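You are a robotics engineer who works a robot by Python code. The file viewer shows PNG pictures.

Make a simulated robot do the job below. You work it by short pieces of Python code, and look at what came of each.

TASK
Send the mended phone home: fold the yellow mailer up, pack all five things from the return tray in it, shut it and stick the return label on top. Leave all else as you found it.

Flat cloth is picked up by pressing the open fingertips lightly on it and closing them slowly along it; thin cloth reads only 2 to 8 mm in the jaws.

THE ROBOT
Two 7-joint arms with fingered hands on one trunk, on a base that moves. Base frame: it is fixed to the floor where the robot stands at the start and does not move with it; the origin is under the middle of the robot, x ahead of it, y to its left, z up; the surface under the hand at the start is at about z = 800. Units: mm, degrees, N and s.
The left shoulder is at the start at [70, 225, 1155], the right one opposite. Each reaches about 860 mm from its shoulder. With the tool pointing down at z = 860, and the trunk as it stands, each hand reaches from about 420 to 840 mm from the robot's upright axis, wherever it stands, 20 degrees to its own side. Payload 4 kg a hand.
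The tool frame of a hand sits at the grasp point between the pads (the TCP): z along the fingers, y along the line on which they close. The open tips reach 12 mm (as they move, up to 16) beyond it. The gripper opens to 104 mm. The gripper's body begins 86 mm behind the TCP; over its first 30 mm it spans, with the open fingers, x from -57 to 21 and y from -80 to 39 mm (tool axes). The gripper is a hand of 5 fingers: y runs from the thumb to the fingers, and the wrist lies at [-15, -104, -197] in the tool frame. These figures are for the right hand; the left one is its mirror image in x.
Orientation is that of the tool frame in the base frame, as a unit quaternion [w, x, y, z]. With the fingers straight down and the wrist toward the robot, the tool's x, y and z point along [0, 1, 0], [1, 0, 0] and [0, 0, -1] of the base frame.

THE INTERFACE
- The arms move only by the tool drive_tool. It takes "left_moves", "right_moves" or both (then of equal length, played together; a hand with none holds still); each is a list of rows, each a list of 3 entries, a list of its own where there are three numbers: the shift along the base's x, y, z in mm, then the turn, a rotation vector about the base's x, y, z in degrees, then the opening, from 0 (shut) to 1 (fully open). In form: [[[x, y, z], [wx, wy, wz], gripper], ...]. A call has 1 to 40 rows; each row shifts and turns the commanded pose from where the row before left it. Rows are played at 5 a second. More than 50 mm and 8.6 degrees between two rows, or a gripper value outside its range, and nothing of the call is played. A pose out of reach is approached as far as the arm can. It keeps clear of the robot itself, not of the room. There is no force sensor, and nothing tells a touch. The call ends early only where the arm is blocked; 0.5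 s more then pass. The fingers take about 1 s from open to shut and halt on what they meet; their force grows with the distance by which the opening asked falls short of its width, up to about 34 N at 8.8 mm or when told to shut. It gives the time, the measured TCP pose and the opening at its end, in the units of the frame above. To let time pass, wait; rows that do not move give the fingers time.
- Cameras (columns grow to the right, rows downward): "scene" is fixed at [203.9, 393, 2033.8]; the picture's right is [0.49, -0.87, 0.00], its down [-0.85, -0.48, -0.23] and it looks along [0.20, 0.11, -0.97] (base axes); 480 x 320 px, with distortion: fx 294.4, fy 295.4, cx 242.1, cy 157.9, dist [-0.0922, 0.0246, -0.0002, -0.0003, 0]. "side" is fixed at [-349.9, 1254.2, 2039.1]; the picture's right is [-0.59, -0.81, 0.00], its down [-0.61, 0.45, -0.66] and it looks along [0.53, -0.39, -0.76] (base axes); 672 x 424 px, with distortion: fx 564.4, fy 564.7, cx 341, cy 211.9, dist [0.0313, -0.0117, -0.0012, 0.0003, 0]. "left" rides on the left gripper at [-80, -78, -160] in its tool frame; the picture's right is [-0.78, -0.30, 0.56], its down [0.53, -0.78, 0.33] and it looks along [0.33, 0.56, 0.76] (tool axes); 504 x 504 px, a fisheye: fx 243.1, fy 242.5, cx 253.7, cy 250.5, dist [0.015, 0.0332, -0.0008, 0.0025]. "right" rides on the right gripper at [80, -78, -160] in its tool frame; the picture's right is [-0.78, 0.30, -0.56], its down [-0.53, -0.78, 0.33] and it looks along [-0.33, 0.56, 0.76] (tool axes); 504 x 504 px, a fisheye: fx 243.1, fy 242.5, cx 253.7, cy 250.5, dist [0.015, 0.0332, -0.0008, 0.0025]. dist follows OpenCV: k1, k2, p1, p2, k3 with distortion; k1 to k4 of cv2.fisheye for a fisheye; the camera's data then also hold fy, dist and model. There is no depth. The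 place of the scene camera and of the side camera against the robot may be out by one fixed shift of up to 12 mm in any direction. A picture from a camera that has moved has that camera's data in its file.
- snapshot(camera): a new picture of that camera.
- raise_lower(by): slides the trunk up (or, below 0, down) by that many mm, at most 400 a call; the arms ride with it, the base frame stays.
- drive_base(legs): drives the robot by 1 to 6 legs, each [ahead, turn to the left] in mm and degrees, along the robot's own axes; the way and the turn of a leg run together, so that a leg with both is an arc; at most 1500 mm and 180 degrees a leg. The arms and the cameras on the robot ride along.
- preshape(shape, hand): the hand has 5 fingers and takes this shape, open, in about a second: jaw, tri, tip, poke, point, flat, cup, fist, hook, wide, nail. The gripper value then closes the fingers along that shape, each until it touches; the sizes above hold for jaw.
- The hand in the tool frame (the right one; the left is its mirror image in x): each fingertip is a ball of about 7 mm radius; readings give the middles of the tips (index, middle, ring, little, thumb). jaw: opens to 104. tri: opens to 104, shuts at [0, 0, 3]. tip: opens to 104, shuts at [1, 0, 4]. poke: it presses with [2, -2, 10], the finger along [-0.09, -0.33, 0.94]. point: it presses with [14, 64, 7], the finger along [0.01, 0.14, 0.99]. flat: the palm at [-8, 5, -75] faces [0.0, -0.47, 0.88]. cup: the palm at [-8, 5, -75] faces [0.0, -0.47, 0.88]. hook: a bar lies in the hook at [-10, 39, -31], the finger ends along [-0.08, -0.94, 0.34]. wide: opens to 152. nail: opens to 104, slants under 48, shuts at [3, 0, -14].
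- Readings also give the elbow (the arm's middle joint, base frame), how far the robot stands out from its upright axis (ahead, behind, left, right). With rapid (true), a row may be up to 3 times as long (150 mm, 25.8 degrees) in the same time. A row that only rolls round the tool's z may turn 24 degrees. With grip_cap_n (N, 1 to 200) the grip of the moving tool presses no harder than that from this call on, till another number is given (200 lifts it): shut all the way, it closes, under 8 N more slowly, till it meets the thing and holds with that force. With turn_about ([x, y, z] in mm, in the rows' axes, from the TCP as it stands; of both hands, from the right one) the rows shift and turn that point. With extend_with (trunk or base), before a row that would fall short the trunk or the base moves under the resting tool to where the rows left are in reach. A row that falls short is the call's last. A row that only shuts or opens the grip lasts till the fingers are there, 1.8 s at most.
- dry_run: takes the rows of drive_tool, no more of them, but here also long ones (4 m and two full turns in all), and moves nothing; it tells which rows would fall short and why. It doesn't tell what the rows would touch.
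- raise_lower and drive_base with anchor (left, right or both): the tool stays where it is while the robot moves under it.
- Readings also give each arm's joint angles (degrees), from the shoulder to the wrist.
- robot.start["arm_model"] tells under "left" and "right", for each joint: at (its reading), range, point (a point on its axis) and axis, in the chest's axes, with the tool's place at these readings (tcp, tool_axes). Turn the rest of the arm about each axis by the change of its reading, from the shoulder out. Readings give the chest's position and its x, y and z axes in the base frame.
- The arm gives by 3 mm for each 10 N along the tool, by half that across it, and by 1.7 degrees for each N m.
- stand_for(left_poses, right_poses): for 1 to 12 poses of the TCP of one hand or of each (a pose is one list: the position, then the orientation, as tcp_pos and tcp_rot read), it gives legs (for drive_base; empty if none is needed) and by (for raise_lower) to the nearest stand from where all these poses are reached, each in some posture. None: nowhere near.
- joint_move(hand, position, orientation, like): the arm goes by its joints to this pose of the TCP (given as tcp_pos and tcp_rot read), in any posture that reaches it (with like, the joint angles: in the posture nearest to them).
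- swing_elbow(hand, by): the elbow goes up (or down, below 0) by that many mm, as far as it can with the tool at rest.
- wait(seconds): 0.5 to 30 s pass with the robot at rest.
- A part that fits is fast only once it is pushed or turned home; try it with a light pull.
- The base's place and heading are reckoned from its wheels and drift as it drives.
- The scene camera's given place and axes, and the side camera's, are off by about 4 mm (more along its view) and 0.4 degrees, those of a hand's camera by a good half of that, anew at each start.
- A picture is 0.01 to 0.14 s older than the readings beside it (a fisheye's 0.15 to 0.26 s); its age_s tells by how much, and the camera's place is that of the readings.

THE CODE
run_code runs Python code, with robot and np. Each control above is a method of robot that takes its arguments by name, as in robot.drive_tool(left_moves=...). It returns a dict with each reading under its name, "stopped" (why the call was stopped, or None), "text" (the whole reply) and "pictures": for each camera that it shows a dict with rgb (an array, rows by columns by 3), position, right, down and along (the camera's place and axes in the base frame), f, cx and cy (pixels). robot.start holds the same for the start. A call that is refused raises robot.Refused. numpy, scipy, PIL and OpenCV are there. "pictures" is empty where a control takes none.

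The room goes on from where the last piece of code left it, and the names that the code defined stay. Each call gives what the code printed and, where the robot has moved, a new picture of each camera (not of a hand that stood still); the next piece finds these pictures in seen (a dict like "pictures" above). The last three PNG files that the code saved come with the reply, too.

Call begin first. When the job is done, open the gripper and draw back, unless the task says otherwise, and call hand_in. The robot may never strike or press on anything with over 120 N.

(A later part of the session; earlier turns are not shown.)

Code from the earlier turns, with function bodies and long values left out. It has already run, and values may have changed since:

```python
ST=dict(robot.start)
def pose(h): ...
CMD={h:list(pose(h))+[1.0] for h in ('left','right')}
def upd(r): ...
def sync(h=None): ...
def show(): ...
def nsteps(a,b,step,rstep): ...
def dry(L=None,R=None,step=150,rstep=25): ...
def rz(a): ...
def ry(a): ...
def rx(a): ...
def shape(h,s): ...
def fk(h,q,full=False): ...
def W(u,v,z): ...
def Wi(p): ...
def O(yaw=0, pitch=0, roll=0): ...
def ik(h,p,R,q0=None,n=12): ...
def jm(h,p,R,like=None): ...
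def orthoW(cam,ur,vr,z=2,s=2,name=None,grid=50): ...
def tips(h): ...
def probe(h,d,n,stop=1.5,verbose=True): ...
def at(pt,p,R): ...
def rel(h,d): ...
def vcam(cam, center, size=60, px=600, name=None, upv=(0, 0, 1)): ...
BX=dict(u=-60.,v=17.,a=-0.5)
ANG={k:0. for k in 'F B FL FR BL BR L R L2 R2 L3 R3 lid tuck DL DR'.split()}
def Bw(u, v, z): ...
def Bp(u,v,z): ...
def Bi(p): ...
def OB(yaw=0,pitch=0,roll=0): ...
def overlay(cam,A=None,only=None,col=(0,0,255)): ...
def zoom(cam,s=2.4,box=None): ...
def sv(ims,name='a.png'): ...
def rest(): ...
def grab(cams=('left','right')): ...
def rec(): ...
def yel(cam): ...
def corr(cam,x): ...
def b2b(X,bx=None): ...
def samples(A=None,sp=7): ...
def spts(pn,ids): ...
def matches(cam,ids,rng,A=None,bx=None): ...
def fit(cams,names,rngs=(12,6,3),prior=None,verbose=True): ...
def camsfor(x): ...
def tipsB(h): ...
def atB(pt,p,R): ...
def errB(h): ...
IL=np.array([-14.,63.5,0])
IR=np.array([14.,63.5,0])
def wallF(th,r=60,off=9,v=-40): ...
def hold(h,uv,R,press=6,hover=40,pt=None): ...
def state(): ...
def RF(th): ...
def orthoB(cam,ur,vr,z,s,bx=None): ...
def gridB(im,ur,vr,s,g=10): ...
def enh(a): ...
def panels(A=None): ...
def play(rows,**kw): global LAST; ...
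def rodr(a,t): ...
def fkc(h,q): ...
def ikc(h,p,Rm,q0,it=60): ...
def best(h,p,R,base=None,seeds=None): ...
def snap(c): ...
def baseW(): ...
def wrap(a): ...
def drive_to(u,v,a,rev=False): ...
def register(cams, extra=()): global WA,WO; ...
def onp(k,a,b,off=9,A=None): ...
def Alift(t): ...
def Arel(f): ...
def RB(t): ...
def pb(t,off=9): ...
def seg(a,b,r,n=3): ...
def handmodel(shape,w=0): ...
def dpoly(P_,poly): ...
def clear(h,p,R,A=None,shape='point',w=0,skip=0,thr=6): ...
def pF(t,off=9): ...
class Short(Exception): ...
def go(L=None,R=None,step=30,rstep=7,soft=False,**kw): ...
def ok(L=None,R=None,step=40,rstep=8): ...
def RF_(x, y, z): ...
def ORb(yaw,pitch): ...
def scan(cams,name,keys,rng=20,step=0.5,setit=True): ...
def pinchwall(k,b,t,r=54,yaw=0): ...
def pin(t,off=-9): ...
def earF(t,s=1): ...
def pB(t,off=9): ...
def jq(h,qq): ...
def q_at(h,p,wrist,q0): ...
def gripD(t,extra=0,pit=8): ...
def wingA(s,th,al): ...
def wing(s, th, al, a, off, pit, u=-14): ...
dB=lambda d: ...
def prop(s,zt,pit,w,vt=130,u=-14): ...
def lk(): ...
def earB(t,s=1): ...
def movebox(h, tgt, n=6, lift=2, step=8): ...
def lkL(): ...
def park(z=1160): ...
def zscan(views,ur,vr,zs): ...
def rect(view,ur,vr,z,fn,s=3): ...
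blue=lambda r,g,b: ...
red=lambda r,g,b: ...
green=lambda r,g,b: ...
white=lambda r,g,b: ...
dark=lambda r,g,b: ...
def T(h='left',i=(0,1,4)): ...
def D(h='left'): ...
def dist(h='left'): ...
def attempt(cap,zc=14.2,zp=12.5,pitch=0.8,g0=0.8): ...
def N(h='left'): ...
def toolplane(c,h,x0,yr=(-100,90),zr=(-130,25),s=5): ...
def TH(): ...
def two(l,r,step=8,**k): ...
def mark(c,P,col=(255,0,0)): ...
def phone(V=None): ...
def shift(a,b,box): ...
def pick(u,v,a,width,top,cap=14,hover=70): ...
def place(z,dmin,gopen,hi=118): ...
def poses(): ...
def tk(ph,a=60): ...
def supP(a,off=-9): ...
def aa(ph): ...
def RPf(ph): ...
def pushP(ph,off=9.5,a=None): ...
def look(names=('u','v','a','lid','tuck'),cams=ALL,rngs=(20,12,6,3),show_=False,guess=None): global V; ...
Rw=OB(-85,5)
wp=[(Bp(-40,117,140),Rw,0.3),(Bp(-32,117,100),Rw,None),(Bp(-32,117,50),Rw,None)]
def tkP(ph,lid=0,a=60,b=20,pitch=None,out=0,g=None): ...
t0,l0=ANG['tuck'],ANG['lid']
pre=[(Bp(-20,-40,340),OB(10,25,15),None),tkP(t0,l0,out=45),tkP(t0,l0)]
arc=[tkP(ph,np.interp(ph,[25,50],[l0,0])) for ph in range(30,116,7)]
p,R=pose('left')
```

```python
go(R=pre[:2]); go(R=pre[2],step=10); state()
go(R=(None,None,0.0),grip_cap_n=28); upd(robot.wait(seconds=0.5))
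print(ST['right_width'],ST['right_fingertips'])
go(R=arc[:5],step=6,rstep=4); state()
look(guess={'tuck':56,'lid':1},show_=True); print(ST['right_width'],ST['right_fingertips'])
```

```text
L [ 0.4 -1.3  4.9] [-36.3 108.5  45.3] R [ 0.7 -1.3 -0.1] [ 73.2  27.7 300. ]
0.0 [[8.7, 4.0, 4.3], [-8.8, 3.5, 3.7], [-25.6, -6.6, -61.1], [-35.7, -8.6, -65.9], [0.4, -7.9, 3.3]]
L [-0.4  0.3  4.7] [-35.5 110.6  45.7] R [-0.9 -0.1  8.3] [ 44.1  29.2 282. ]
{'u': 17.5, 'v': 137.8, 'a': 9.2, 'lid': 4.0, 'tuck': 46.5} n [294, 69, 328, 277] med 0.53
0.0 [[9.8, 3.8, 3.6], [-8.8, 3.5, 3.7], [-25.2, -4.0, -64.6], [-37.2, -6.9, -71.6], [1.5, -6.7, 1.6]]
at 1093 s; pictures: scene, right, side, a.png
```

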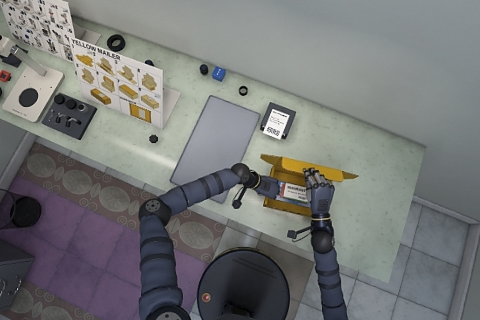

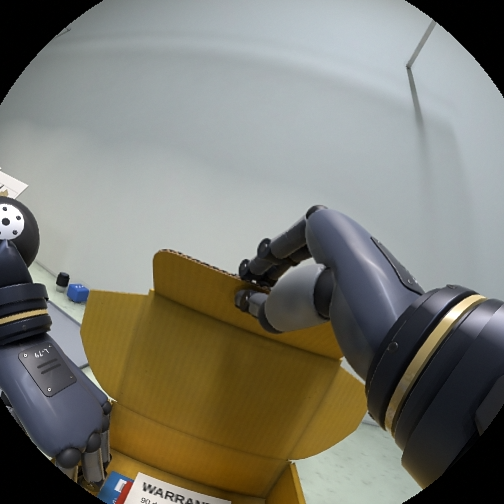

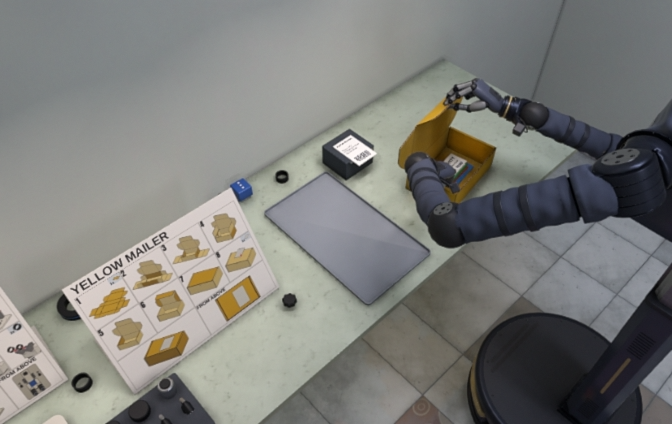

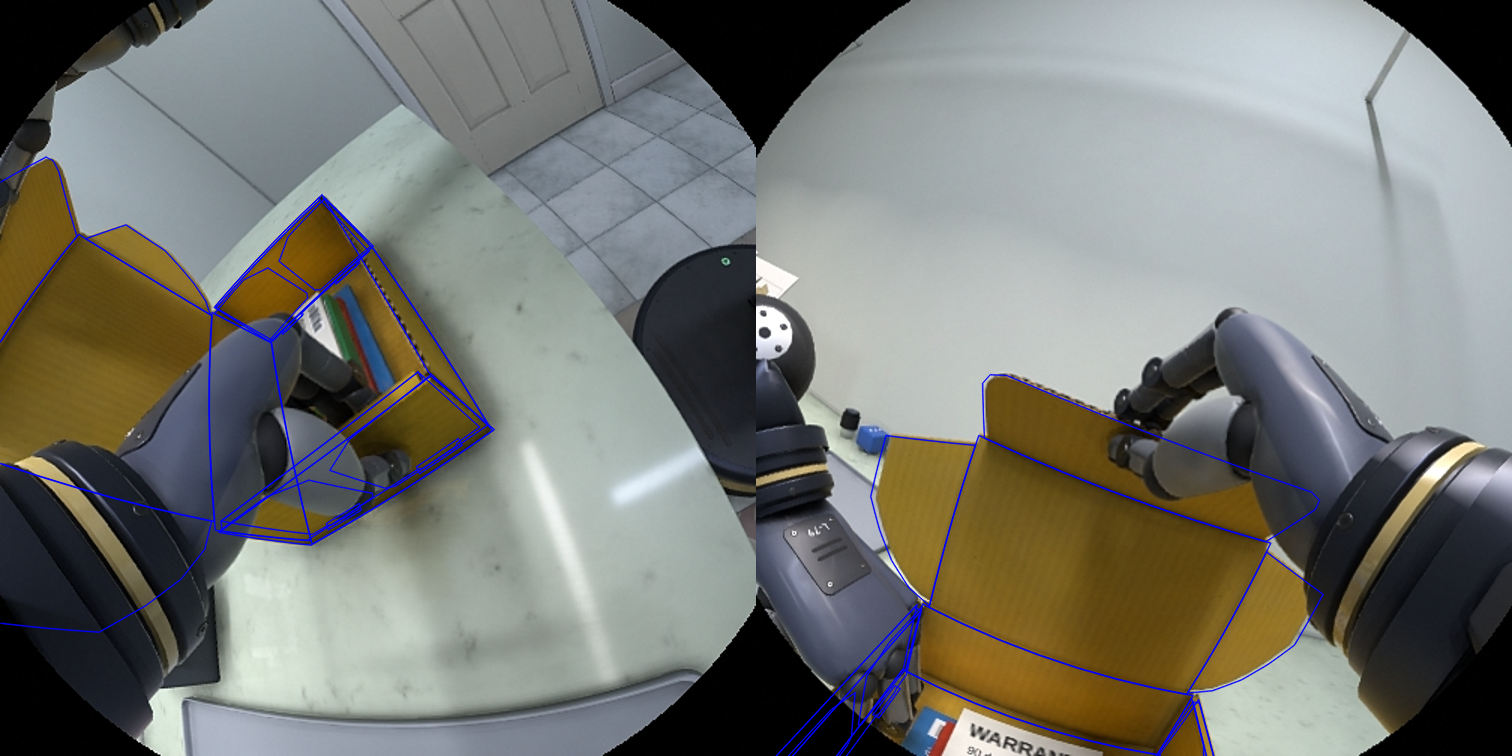

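```python
go(R=arc[5:9],step=6,rstep=4); state()
look(guess={'tuck':76,'lid':2}); print(np.array(ST['right_fingertips'])[[0,1,4]].tolist())
if abs(BX['a']-9.2)<4:
    go(R=arc[9:12],step=6,rstep=4); state()
    look(guess={'tuck':98,'lid':2},show_=True); print(np.array(ST['right_fingertips'])[[0,1,4]].tolist())
else: look(show_=True)
```

```text
L [-0.4  0.3  4.6] [-36.  109.6  45.6] R [-0.4 -0.6  7. ] [ 31.6  26.8 251.2]
{'u': 17.5, 'v': 138.0, 'a': 9.4, 'lid': 1.9, 'tuck': 81.4} n [249, 49, 374, 302] med 0.50
[[9.0, 1.6, 3.7], [-8.8, 3.5, 3.7], [0.1, -9.2, 3.6]]
L [-0.4  0.3  4.6] [-35.9 109.5  45.6] R [-0.8  0.7  7.6] [ 33.2  26.5 229.7]
{'u': 17.5, 'v': 138.2, 'a': 9.4, 'lid': 1.3, 'tuck': 101.7} n [260, 50, 412, 222] med 0.48
[[7.2, 1.9, 4.4], [-9.1, 4.5, 3.8], [-0.4, -9.3, 3.1]]
at 1098 s; pictures: scene, right, side, a.png
```

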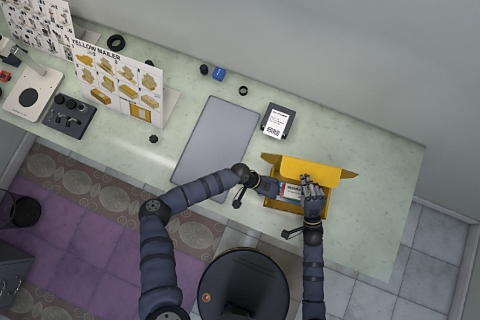

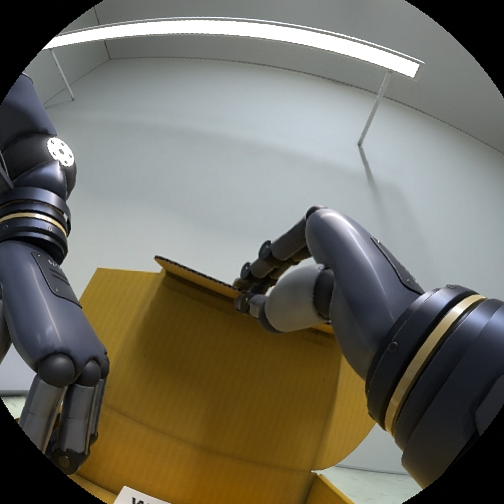

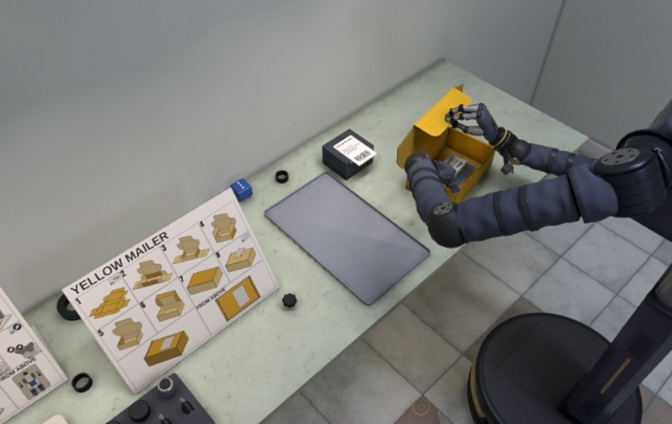

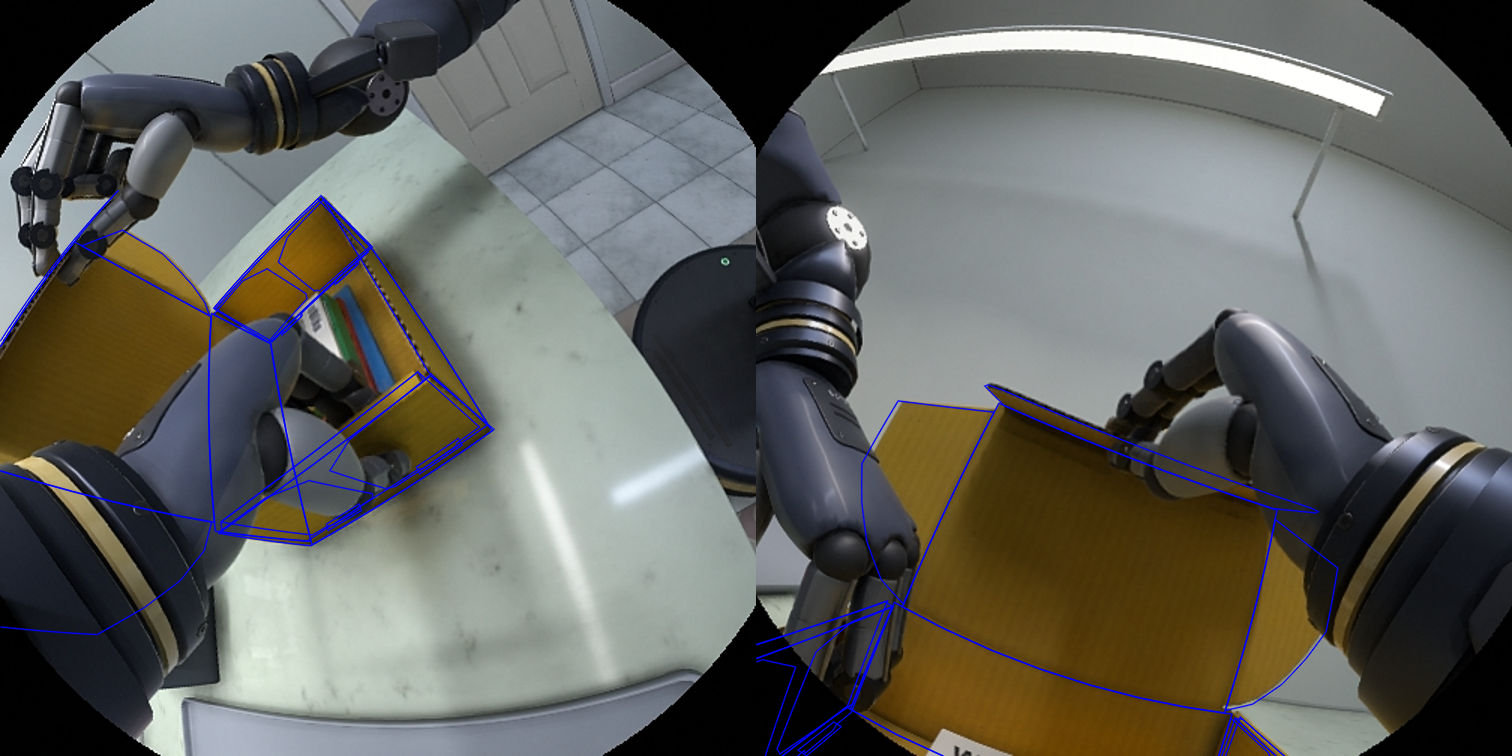

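```python
for ph in (92,84,78):
    go(R=tkP(ph,2,out=3),step=6,rstep=4); print(ph,errB('right'))
go(R=(None,None,0.35),grip_cap_n=200)
p,R=CMD['right'][:2]
go(R=(p-R.apply([0,0,45]),),step=10)
look(guess={'tuck':72,'lid':2},show_=True)
upd(robot.wait(seconds=6))
look(show_=True)
```

```text
92 [ 0.9 -0.8  6.4]
84 [ 0.3 -1.   4.3]
78 [0.3 0.4 2.9]
{'u': 17.5, 'v': 139.6, 'a': 9.4, 'lid': 4.0, 'tuck': 66.4} n [271, 71, 337, 326] med 0.54
{'u': 17.7, 'v': 139.4, 'a': 9.4, 'lid': 3.9, 'tuck': 66.7} n [267, 91, 334, 329] med 0.57
at 1111 s; pictures: scene, right, side, a.png
```

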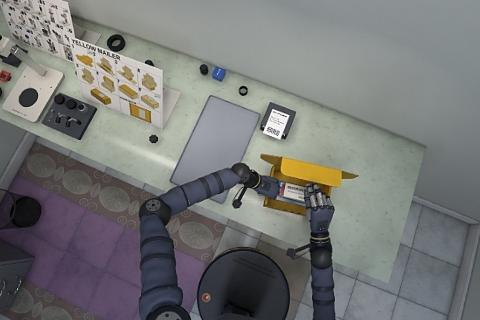

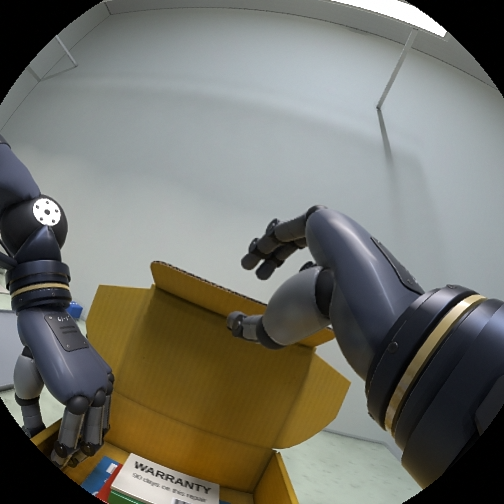

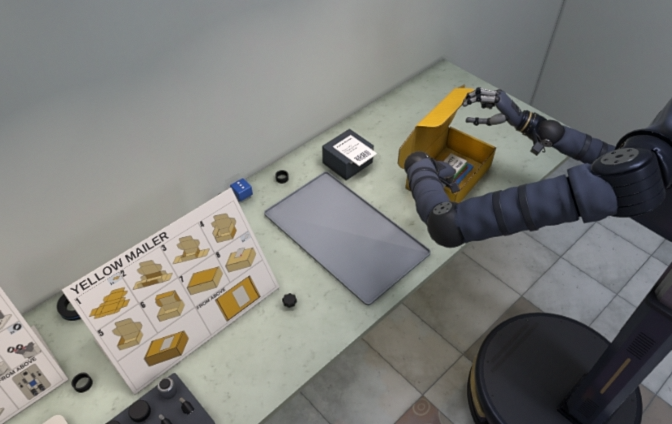

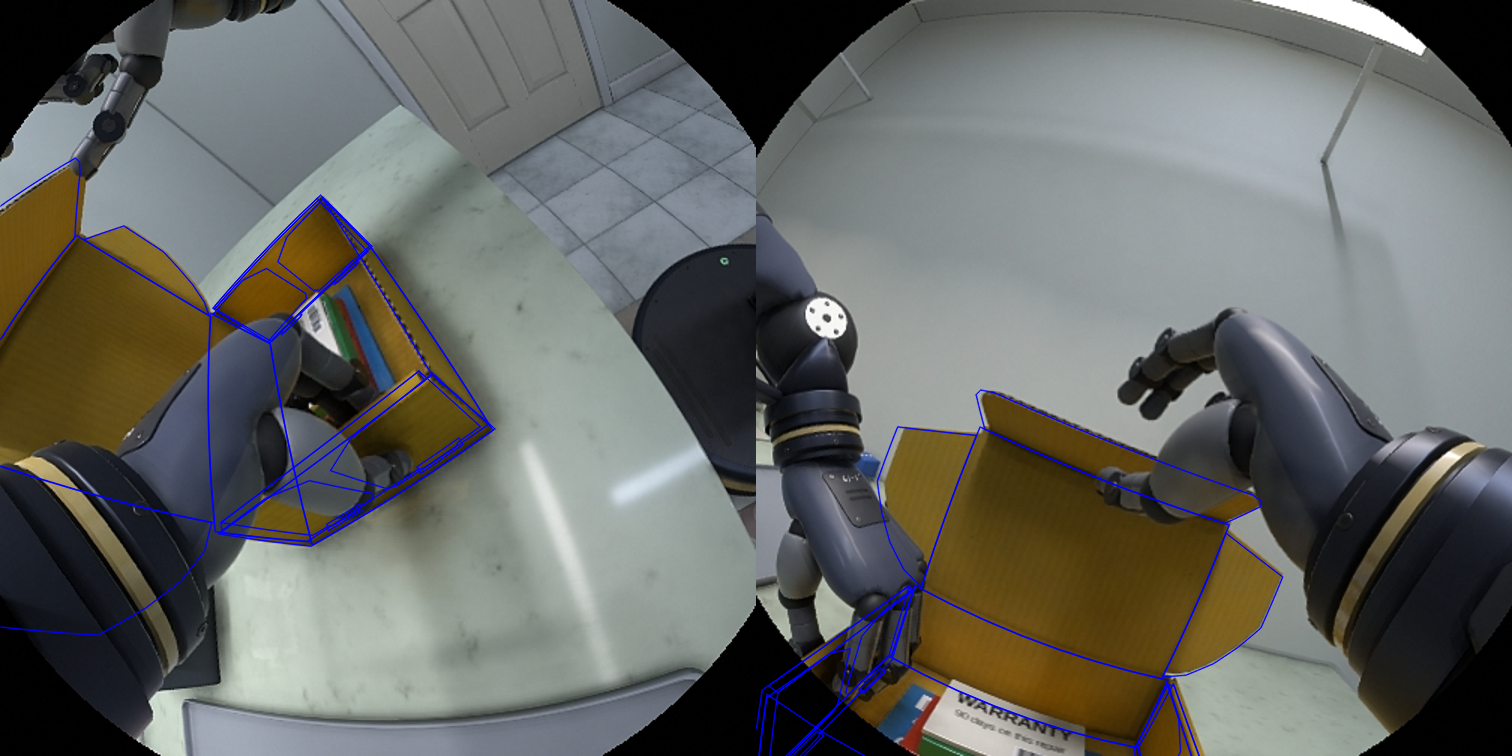

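```python
go(R=[tkP(66.5,4,out=40,g=0.25),tkP(66.5,4,out=1,g=0.25)],step=10); state()
go(R=(None,None,0.0),grip_cap_n=28); upd(robot.wait(seconds=0.5))
go(R=[tkP(ph,1) for ph in (76,86,96,106,115)],step=6,rstep=4); state()
look(guess={'tuck':108,'lid':2})
go(R=[tkP(ph,2,out=3) for ph in (104,94,84,78)],step=6,rstep=4); state()
go(R=(None,None,0.35),grip_cap_n=200)
p,R=CMD['right'][:2]
go(R=(p-R.apply([0,0,50]),),step=10)
look(('u','v','a','lid','tuck','DL','DR'),guess={'tuck':74,'lid':3},show_=True)
```

```text
L [-0.8 -1.5  4.5] [-38.1 107.4  45.3] R [ 1.4 -0.   1.7] [ 35.9  29.2 278.4]
L [-0.8 -1.5  4.4] [-38.1 107.4  45.2] R [-0.5 -1.4  9.7] [ 32.9  28.1 223.4]
{'u': 17.9, 'v': 139.7, 'a': 9.6, 'lid': 0.4, 'tuck': 107.3} n [257, 31, 422, 209] med 0.53
L [-0.6 -1.3  4.3] [-37.9 107.3  45.1] R [1.4 0.9 2. ] [ 28.4  27.7 253.9]
{'u': 18.8, 'v': 140.1, 'a': 10.0, 'lid': 3.5, 'tuck': 75.2, 'DL': 2.3, 'DR': -1.2} n [278, 97, 338, 330] med 0.57
at 1124 s; pictures: scene, side, a.png
```

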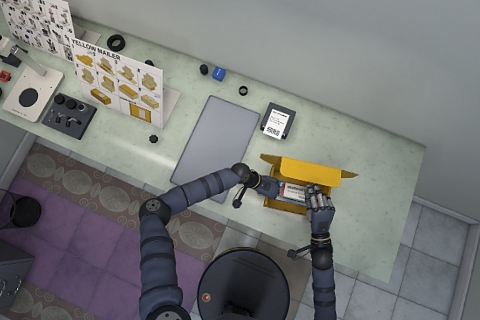

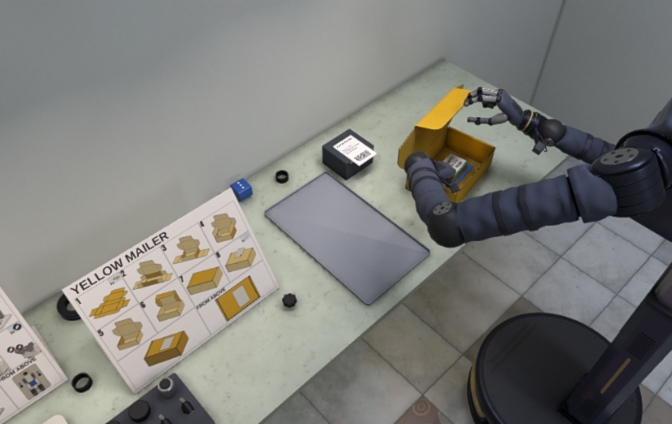

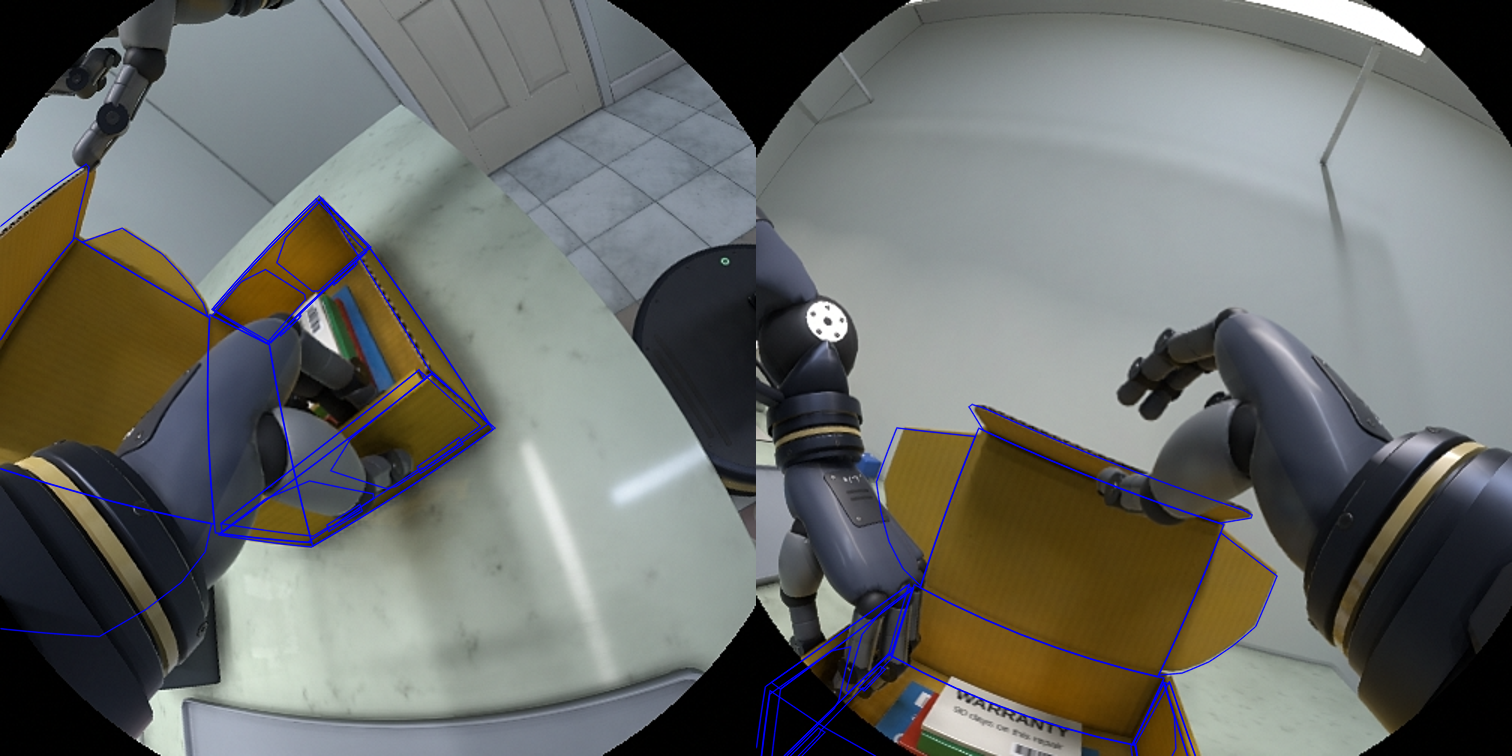

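```python
go(R=(Bp(-60,-90,230),OB(40,25),0.3)); sync('right')
shape('right','jaw'); go(R=(None,None,0.3))
Rw=OB(82,5)
wp=[(Bp(-40,-117,140),Rw,0.3),(Bp(-32,-117,100),Rw,None),(Bp(-32,-117,50),Rw,None)]
r=ok(R=wp); print(r,[clear('right',p,R,shape='jaw',w=31,thr=6) for p,R,_ in wp]); assert r.startswith('every')
go(R=wp,step=25); print(tipsB('right').round(0).tolist())
go(R=(None,None,0.0),grip_cap_n=15); upd(robot.wait(seconds=0.5))
go(L=(CMD['left'][0]+np.array([0,0,5]),),grip_cap_n=15)
pl,pr=Bi(CMD['left'][0]),Bi(CMD['right'][0]); RL0,RR0=CMD['left'][1],CMD['right'][1]; B0=dict(BX); tgt=dict(u=-15,v=132,a=0); wl=[];wr=[]
for f in np.linspace(0,1,6)[1:]:
    for k in tgt: BX[k]=B0[k]+(tgt[k]-B0[k])*f
    wl.append((Bp(*pl),RL0,None)); wr.append((Bp(*pr),rz(BX['a']-B0['a'])*RR0,None))
print(ok(L=wl,R=wr))
go(L=wl,R=wr,step=6,rstep=2.5)
go(L=(None,None,0.3),R=(None,None,0.3),grip_cap_n=200)
go(L=(CMD['left'][0]+np.array([0,0,80]),),R=(CMD['right'][0]+np.array([0,0,80]),),step=20); sync()
look(('u','v','a','lid','tuck','DL','DR'),show_=True)
```

```text
every row is in reach [{}, {}, {'BR': (6, [-43, 23, -15]), 'R3': (4, [-43, 23, -15])}]
[[-37.0, -96.0, 47.0], [-19.0, -98.0, 47.0], [-4.0, -99.0, 52.0], [12.0, -101.0, 63.0], [-37.0, -141.0, 44.0]]
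every row is in reach
{'u': -14.8, 'v': 132.6, 'a': 0.2, 'lid': 3.9, 'tuck': 81.0, 'DL': 0.1, 'DR': -1.3} n [311, 270, 406, 262] med 0.52
at 1142 s; pictures: scene, right, left, side, a.png
```

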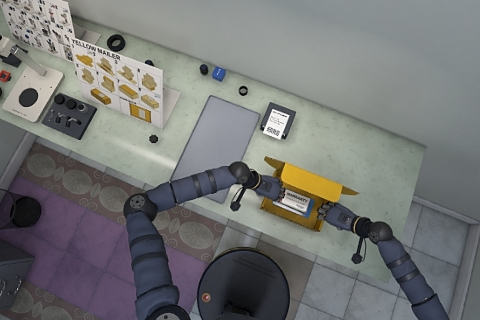

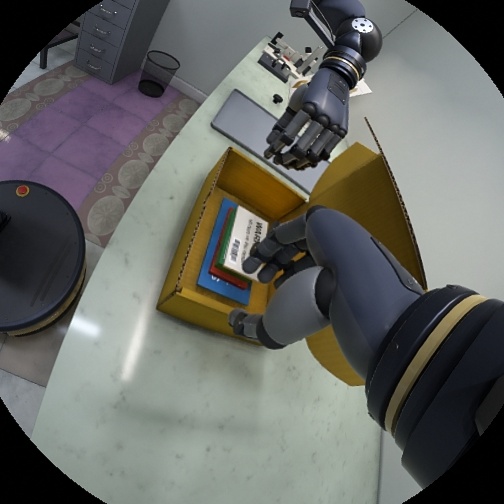

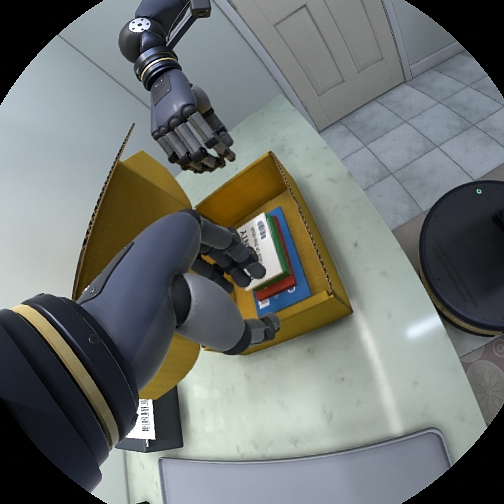

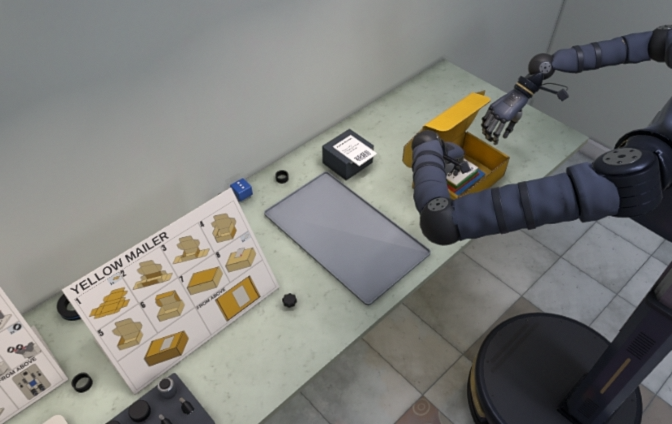

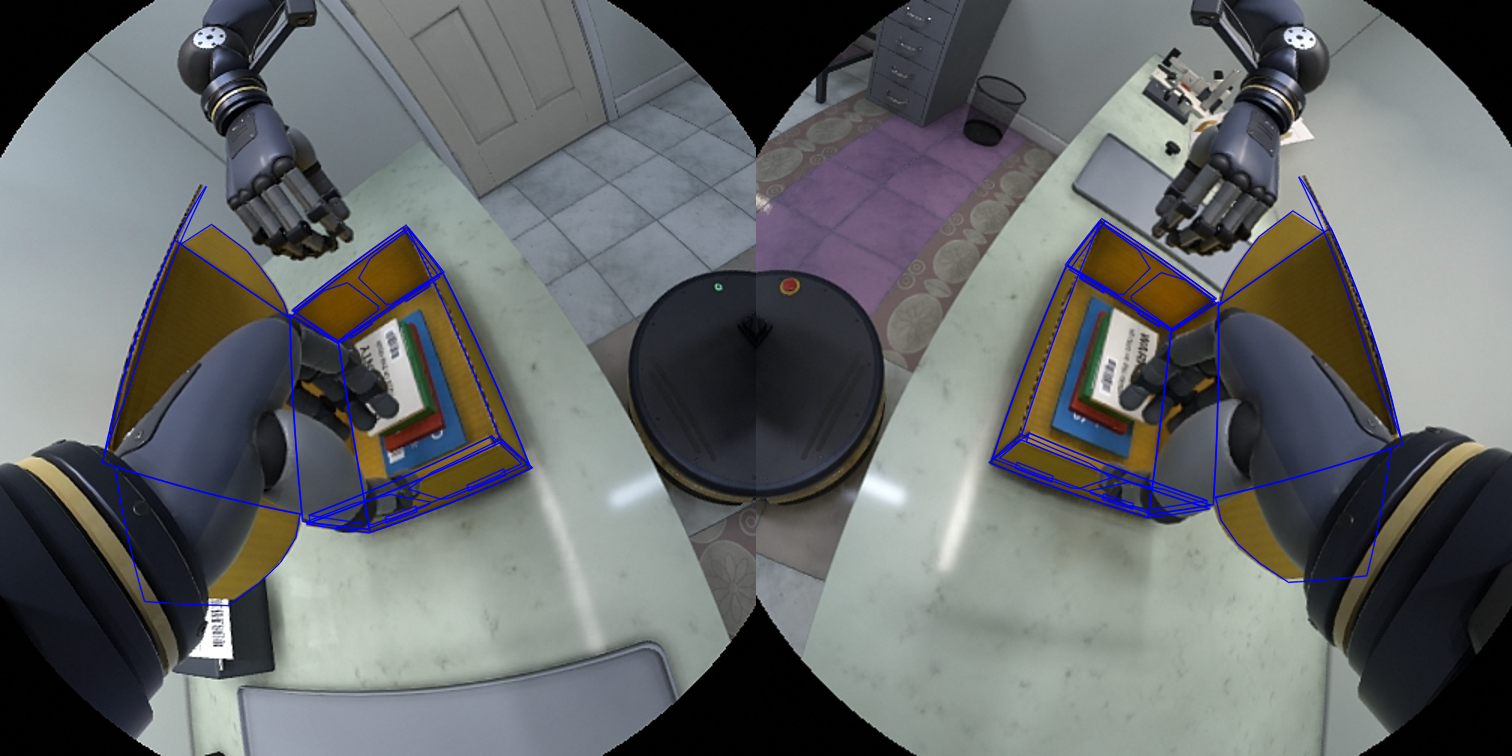

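```python
print(clear('left',*CMD['left'][:2],shape='jaw',w=31,thr=15),clear('right',*CMD['right'][:2],shape='jaw',w=31,thr=15))
go(L=(Bp(-70,140,140),OB(-65,5),None),R=(Bp(-60,-210,150),OB(72,25),None)); 
shape('right','point')
RH=OB(-8,-3)
holdL=[(Bp(-85,60,135),OB(-25,0),0.3),(Bp(-77,-5,110),RH,None),(Bp(-77,-5,52),RH,None)]
print(ok(L=holdL),[clear('left',p,R,shape='jaw',w=31,thr=8) for p,R,_ in holdL])
def dP(s,ph,lid=4,a=52,h=64,off=9,yaw=74,pit=42):
    R=OB(yaw*(1 if s=='R' else -1),pit); I=IR if s=='R' else IL
    return (atB(I,onp('D'+s,a,h,off,{'D'+s:ph,'lid':lid}),R),R,None)
R=OB(74,42)
preR=[(atB(IR,(40,-215,145),R),R,None),(atB(IR,(103,-205,145),R),R,None),dP('R',0,off=18)]
print(ok(R=preR+[dP('R',ph) for ph in range(0,131,10)]),[clear('right',p,R,thr=8) for p,R,_ in preR])
for ph in (0,20,45,70,90,110,128):
    p,R,_=dP('R',ph); print(ph,Bi(p+R.apply(IR)).round(0),clear('right',p,R,{'DR':ph},skip=1,thr=10))
```

```text
{} {}
every row is in reach [{}, {}, {}]
right hand would fall short: row 6 (row 6: the arm is stretched; short by 26.0 mm and 0.0 degrees; another posture of the arm reaches the last pose; with extend_with the robot looks for a place from which the rows are in reach) [{}, {}, {'DR': (3, [12, 57, -28])}]
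0 [  93. -162.  144.] {'DR': (-3, [12, 57, -28])}
20 [  74. -162.  144.] {'DR': (1, [13, 60, -14])}
45 [  53. -154.  144.] {'DR': (6, [13, 60, -14])}
70 [  38. -137.  144.] {'DR': (9, [13, 60, -14])}
90 [  32. -119.  144.] {}
110 [  32. -101.  144.] {}
128 [ 37. -86. 144.] {'DR': (10, [13, 60, -14])}
at 1145 s; pictures: scene, right, left, side
```

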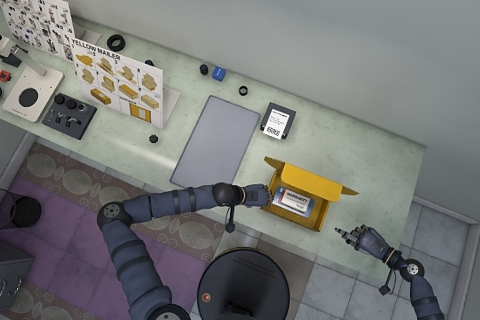

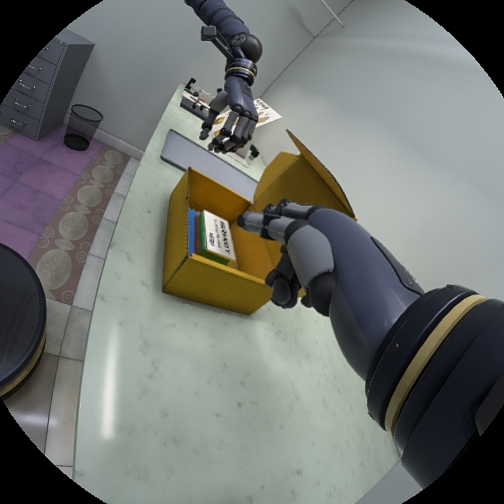

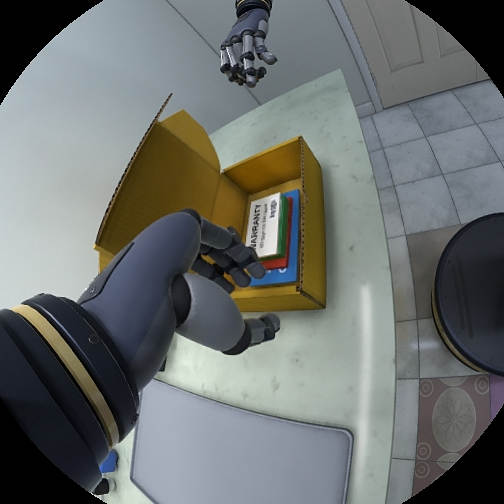

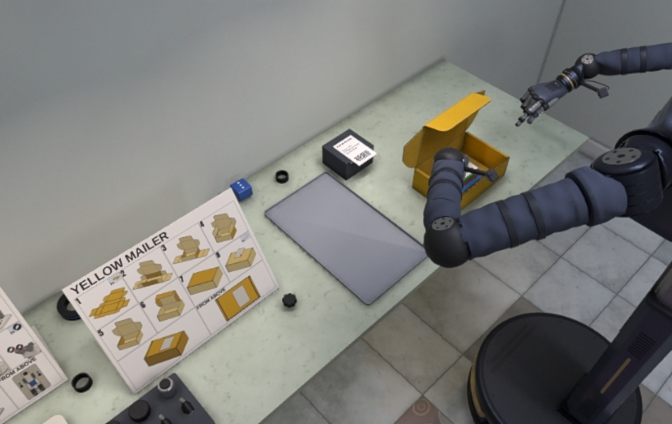

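```python
upd(robot.raise_lower(by=-70,anchor='both')); sync(); show()
R=OB(68,40)
preR=[(atB(IR,(40,-205,145),R),R,None),(atB(IR,(100,-196,145),R),R,None),dP('R',0,off=17,a=58,h=68,yaw=70,pit=40)]
print(ok(L=holdL)); print(ok(R=preR+[dP('R',ph) for ph in range(0,131,10)]),[clear('right',p,R,thr=8) for p,R,_ in preR])
```

```text
left [321.6 376.6 941.3] err [0. 0. 0.] rot err 0.0 w 30.6 jaw J [ 67.  60. -83. 117.  81. -42. -11.] elb [  56.  710. 1170.]
right [377.1  30.5 949. ] err [0. 0. 0.] rot err 0.0 w 0.0 point J [ 46.  72. -65. 105. 134. -40. -76.] elb [ 116. -326. 1163.]
t 1146.8 base [-114.4, 181.1, 7.2] chest [-115.1, 181.9, 1239.2]
every row is in reach
every row is in reach [{}, {}, {'DR': (3, [13, 60, -14])}]
at 1147 s; pictures: scene, right, side
```

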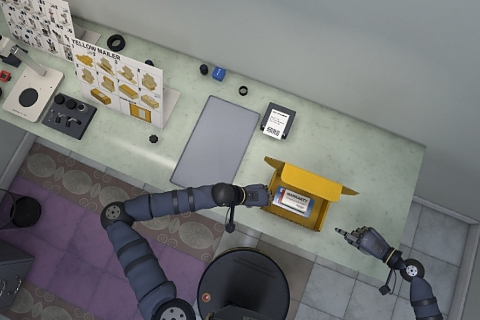

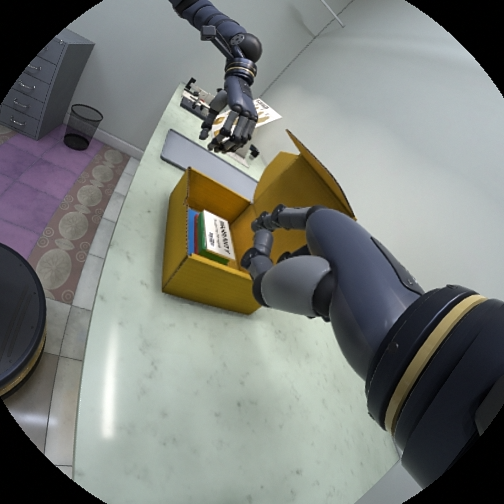

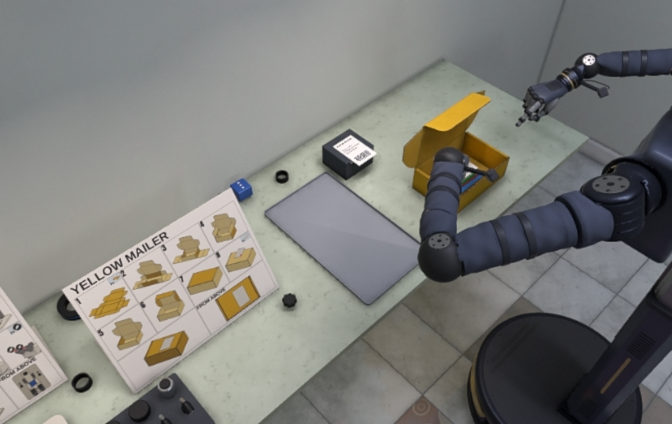

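```python
print(ST['right_fingertips'],CMD['right'][2])
go(L=holdL,step=25); print(tipsB('left').round(0).tolist())
go(L=(None,None,0.0),grip_cap_n=30); upd(robot.wait(seconds=0.6))
go(L=(CMD['left'][0]-np.array([0,0,7]),),step=4); state(); print(ST['left_width'])
look()
go(R=preR); print(ST['right_fingertips'][0])
go(R=[dP('R',ph,a=np.interp(ph,[0,40],[56,52]),lid=np.interp(ph,[0,30],[4,9])) for ph in (0,12,25,37,50)],step=6); state()
look(('u','v','a','lid','DR'),guess={'DR':40,'lid':12},show_=True)
```

```text
[[13.8, 63.1, 0.4], [-10.2, -7.1, -56.0], [-24.7, -9.7, -62.3], [-36.7, -10.0, -66.6], [18.0, 30.5, -26.7]] 1.0
[[-54.0, -15.0, 47.0], [-50.0, 2.0, 47.0], [-47.0, 18.0, 51.0], [-44.0, 33.0, 62.0], [-97.0, -3.0, 51.0]]
L [ 0.6 -1.7  7.5] [-71.7 -13.6  47.3] R [-0.7 -0.5 -0.9] [ -57.2 -151.9  174.2]
0.1
{'u': -13.6, 'v': 130.8, 'a': 0.1, 'lid': 4.3, 'tuck': 77.2} n [124, 197, 523, 303] med 0.63
[13.7, 62.1, 0.0]
L [ 0.7 -1.9  7.3] [-73.5 -12.5  47.1] R [-1.1 -2.4  1.7] [  44.2 -155.   141.1]
{'u': -14.7, 'v': 131.1, 'a': 0.4, 'lid': 18.8, 'DR': 40.6} n [131, 295, 583, 279] med 0.77
at 1159 s; pictures: scene, right, left, side, a.png
```

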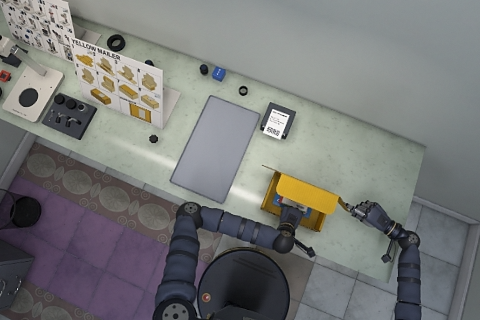

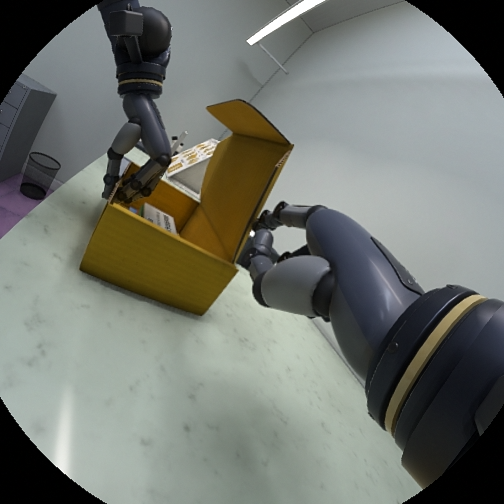

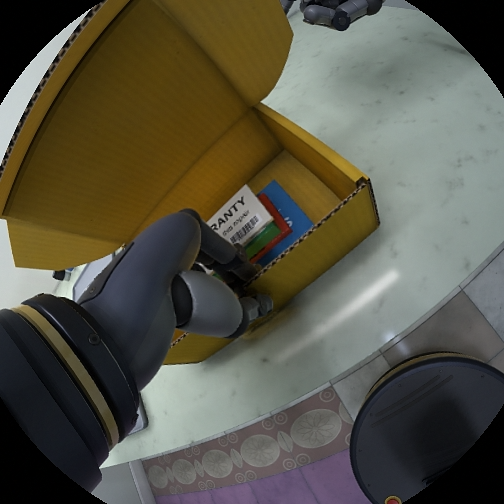

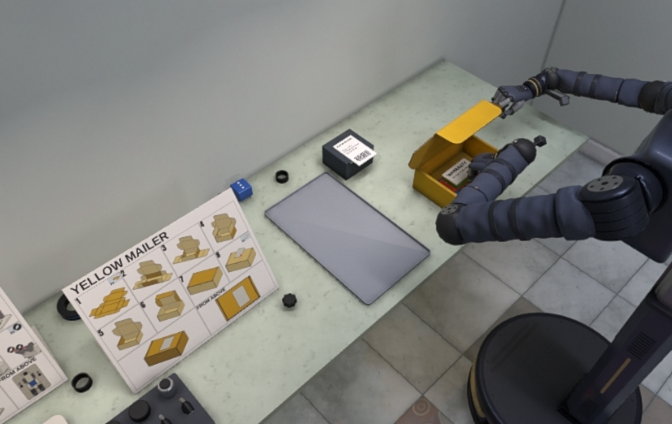

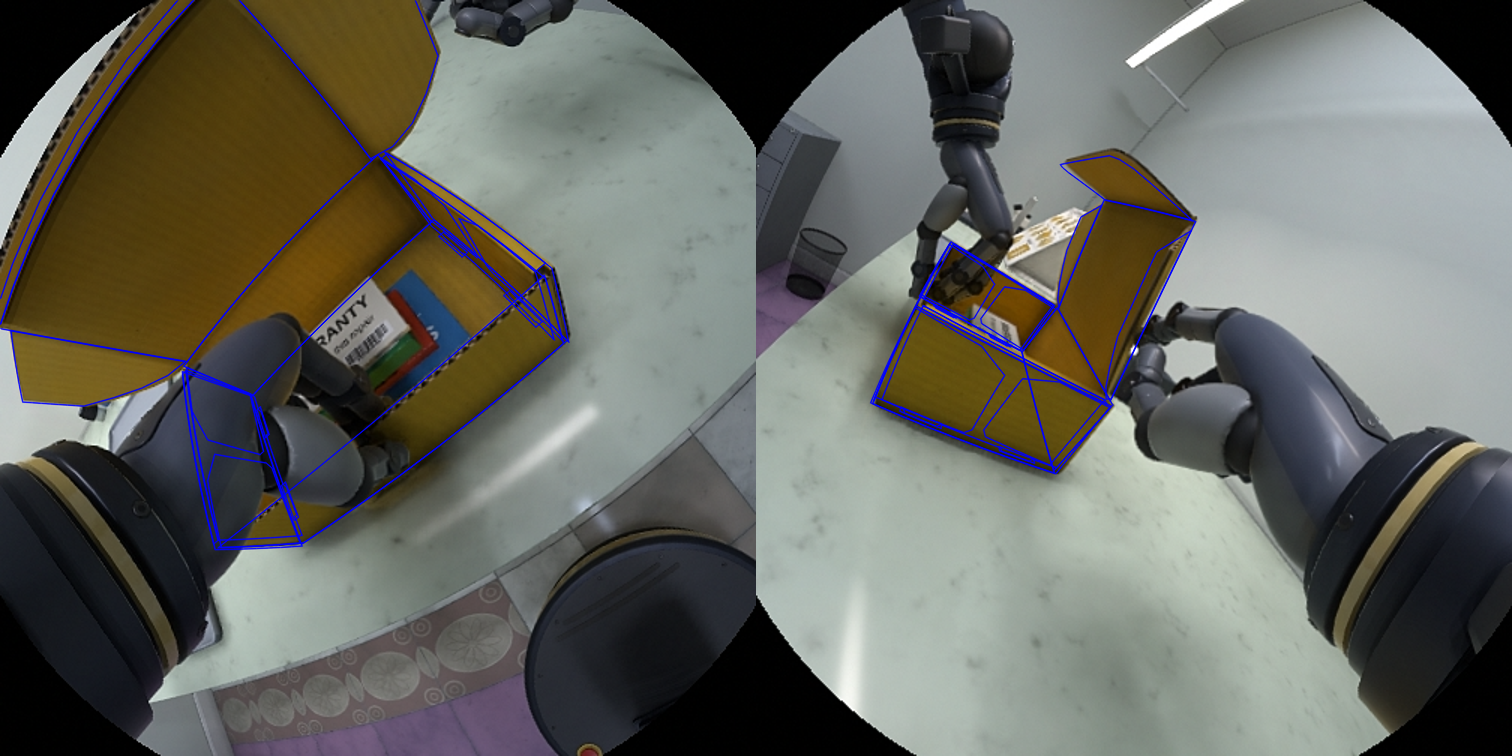

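```python
go(R=[dP('R',ph,lid=5,a=52) for ph in (62,75)],step=5); state()
look(('u','v','a','lid','DR'),guess={'DR':66,'lid':12})
go(R=[dP('R',ph,lid=3,a=51) for ph in (88,100)],step=5); state()
look(('u','v','a','lid','DR'),guess={'DR':92,'lid':6},show_=True)
```

```text
L [ 0.7 -1.9  7.4] [-71.  -10.9  46.7] R [-1.7 -1.7  0.4] [  33.1 -135.3  144.2]
{'u': -13.8, 'v': 131.4, 'a': 0.3, 'lid': 16.5, 'DR': 65.8} n [125, 278, 607, 267] med 0.79
L [ 1.  -2.1  7.3] [-73.2 -11.9  46.9] R [-1.7 -2.2  1.5] [  31.1 -114.2  148.1]
{'u': -13.9, 'v': 131.4, 'a': 0.4, 'lid': 13.8, 'DR': 99.0} n [140, 242, 528, 250] med 0.92
at 1163 s; pictures: scene, right, side, a.png
```

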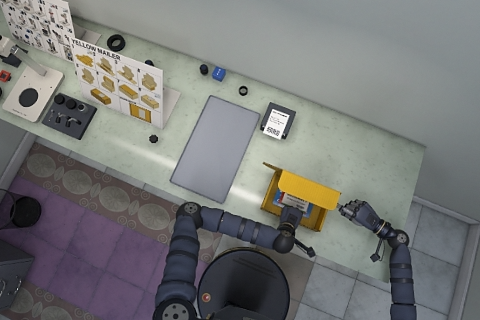

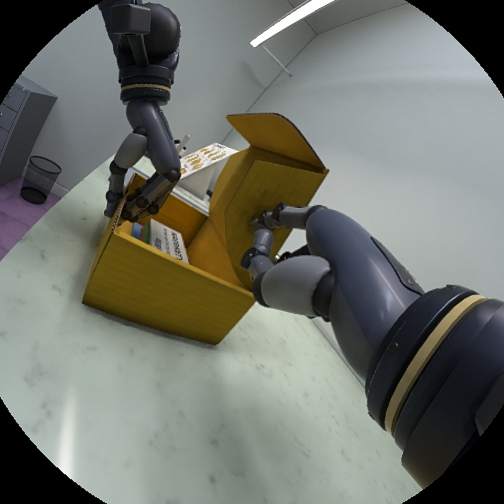

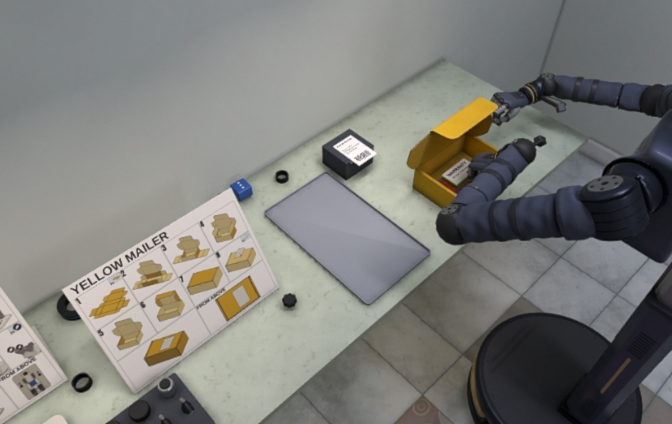

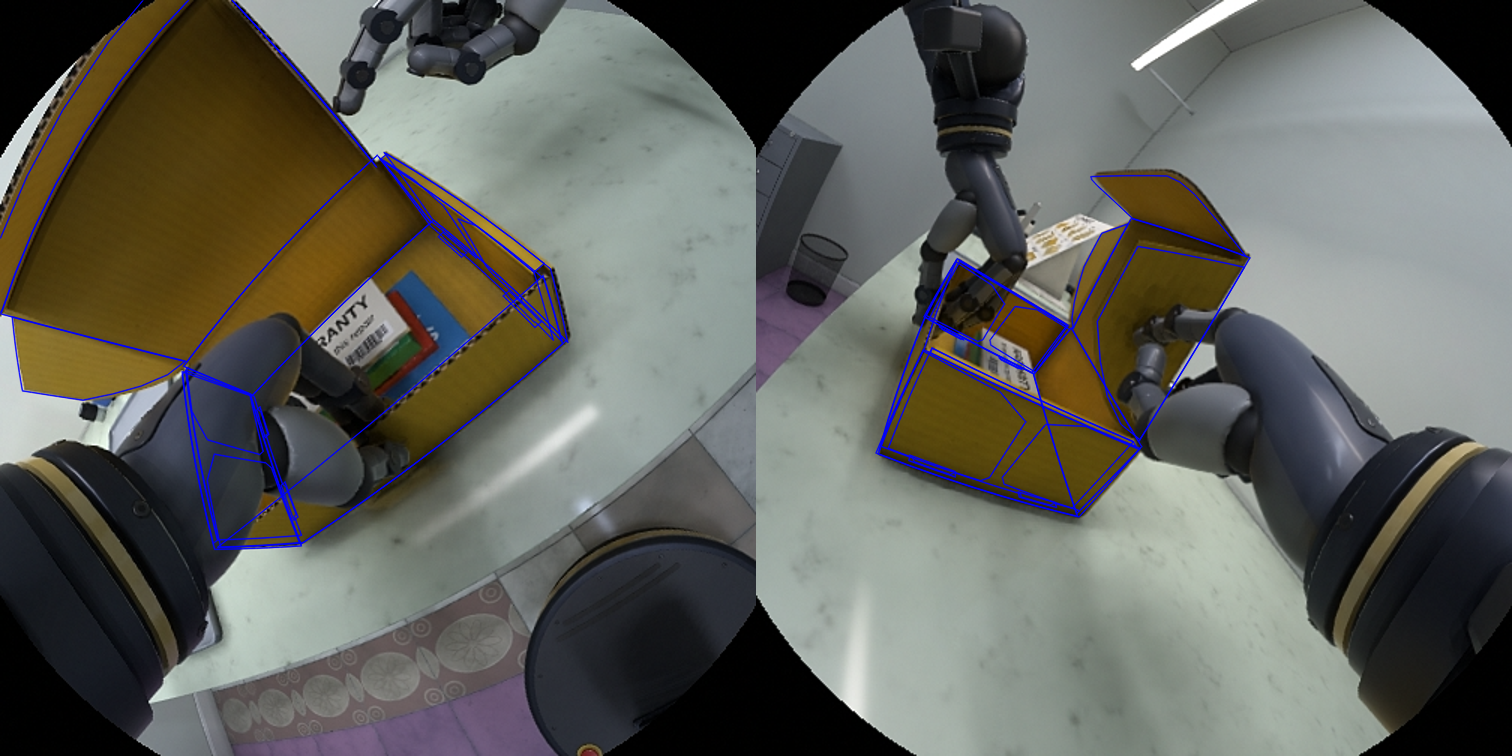

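```python
def angD(s,h):
    # flap angle implied by the fingertip, given the lid angle
    t=tipsB(h)[0]; f=panels()[1]['lid']; sg=1 if s=='L' else -1
    d=t-f[0]; x=d@f[3]; w=110.5-sg*d[1]; r=np.hypot(x,w)
    return round(90+np.degrees(np.arctan2(w,x)+np.arcsin(9.5/r)),1), round(np.sqrt(r*r-90),1)
print(angD('R','right'))
go(R=[dP('R',ph,lid=10,a=46,off=7) for ph in (106,116)],step=5); state()
look(('u','v','a','lid','DR'),guess={'DR':113,'lid':10}); print(angD('R','right'))
go(R=[dP('R',ph,lid=8,a=46,off=7) for ph in (122,127)],step=4); state()
look(('u','v','a','lid','DR'),guess={'DR':124,'lid':8}); print(angD('R','right'))
go(R=[dP('R',ph,lid=8,a=48) for ph in (115,100,85,70)],step=6)
look(('u','v','a','lid','DR'),guess={'DR':91,'lid':7},show_=True)
```

```text
(np.float64(99.5), np.float64(39.6))
L [ 0.9 -2.   7.3] [-73.2 -11.7  46.9] R [-1.4 -2.4  0.7] [  31.6 -100.5  139.9]
{'u': -14.0, 'v': 131.1, 'a': 0.2, 'lid': 11.7, 'DR': 116.1} n [150, 234, 482, 258] med 0.79
(np.float64(117.3), np.float64(43.6))
L [ 0.9 -2.   7.3] [-73.1 -11.5  46.9] R [-2.7 -0.8  1.9] [ 35.3 -91.  141.9]
{'u': -14.4, 'v': 131.2, 'a': 0.2, 'lid': 9.2, 'DR': 127.6} n [155, 250, 492, 266] med 0.85
(np.float64(126.7), np.float64(45.3))
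{'u': -14.4, 'v': 131.4, 'a': 0.2, 'lid': 8.2, 'DR': 87.7} n [132, 303, 502, 258] med 0.83
at 1170 s; pictures: scene, right, side, a.png
```

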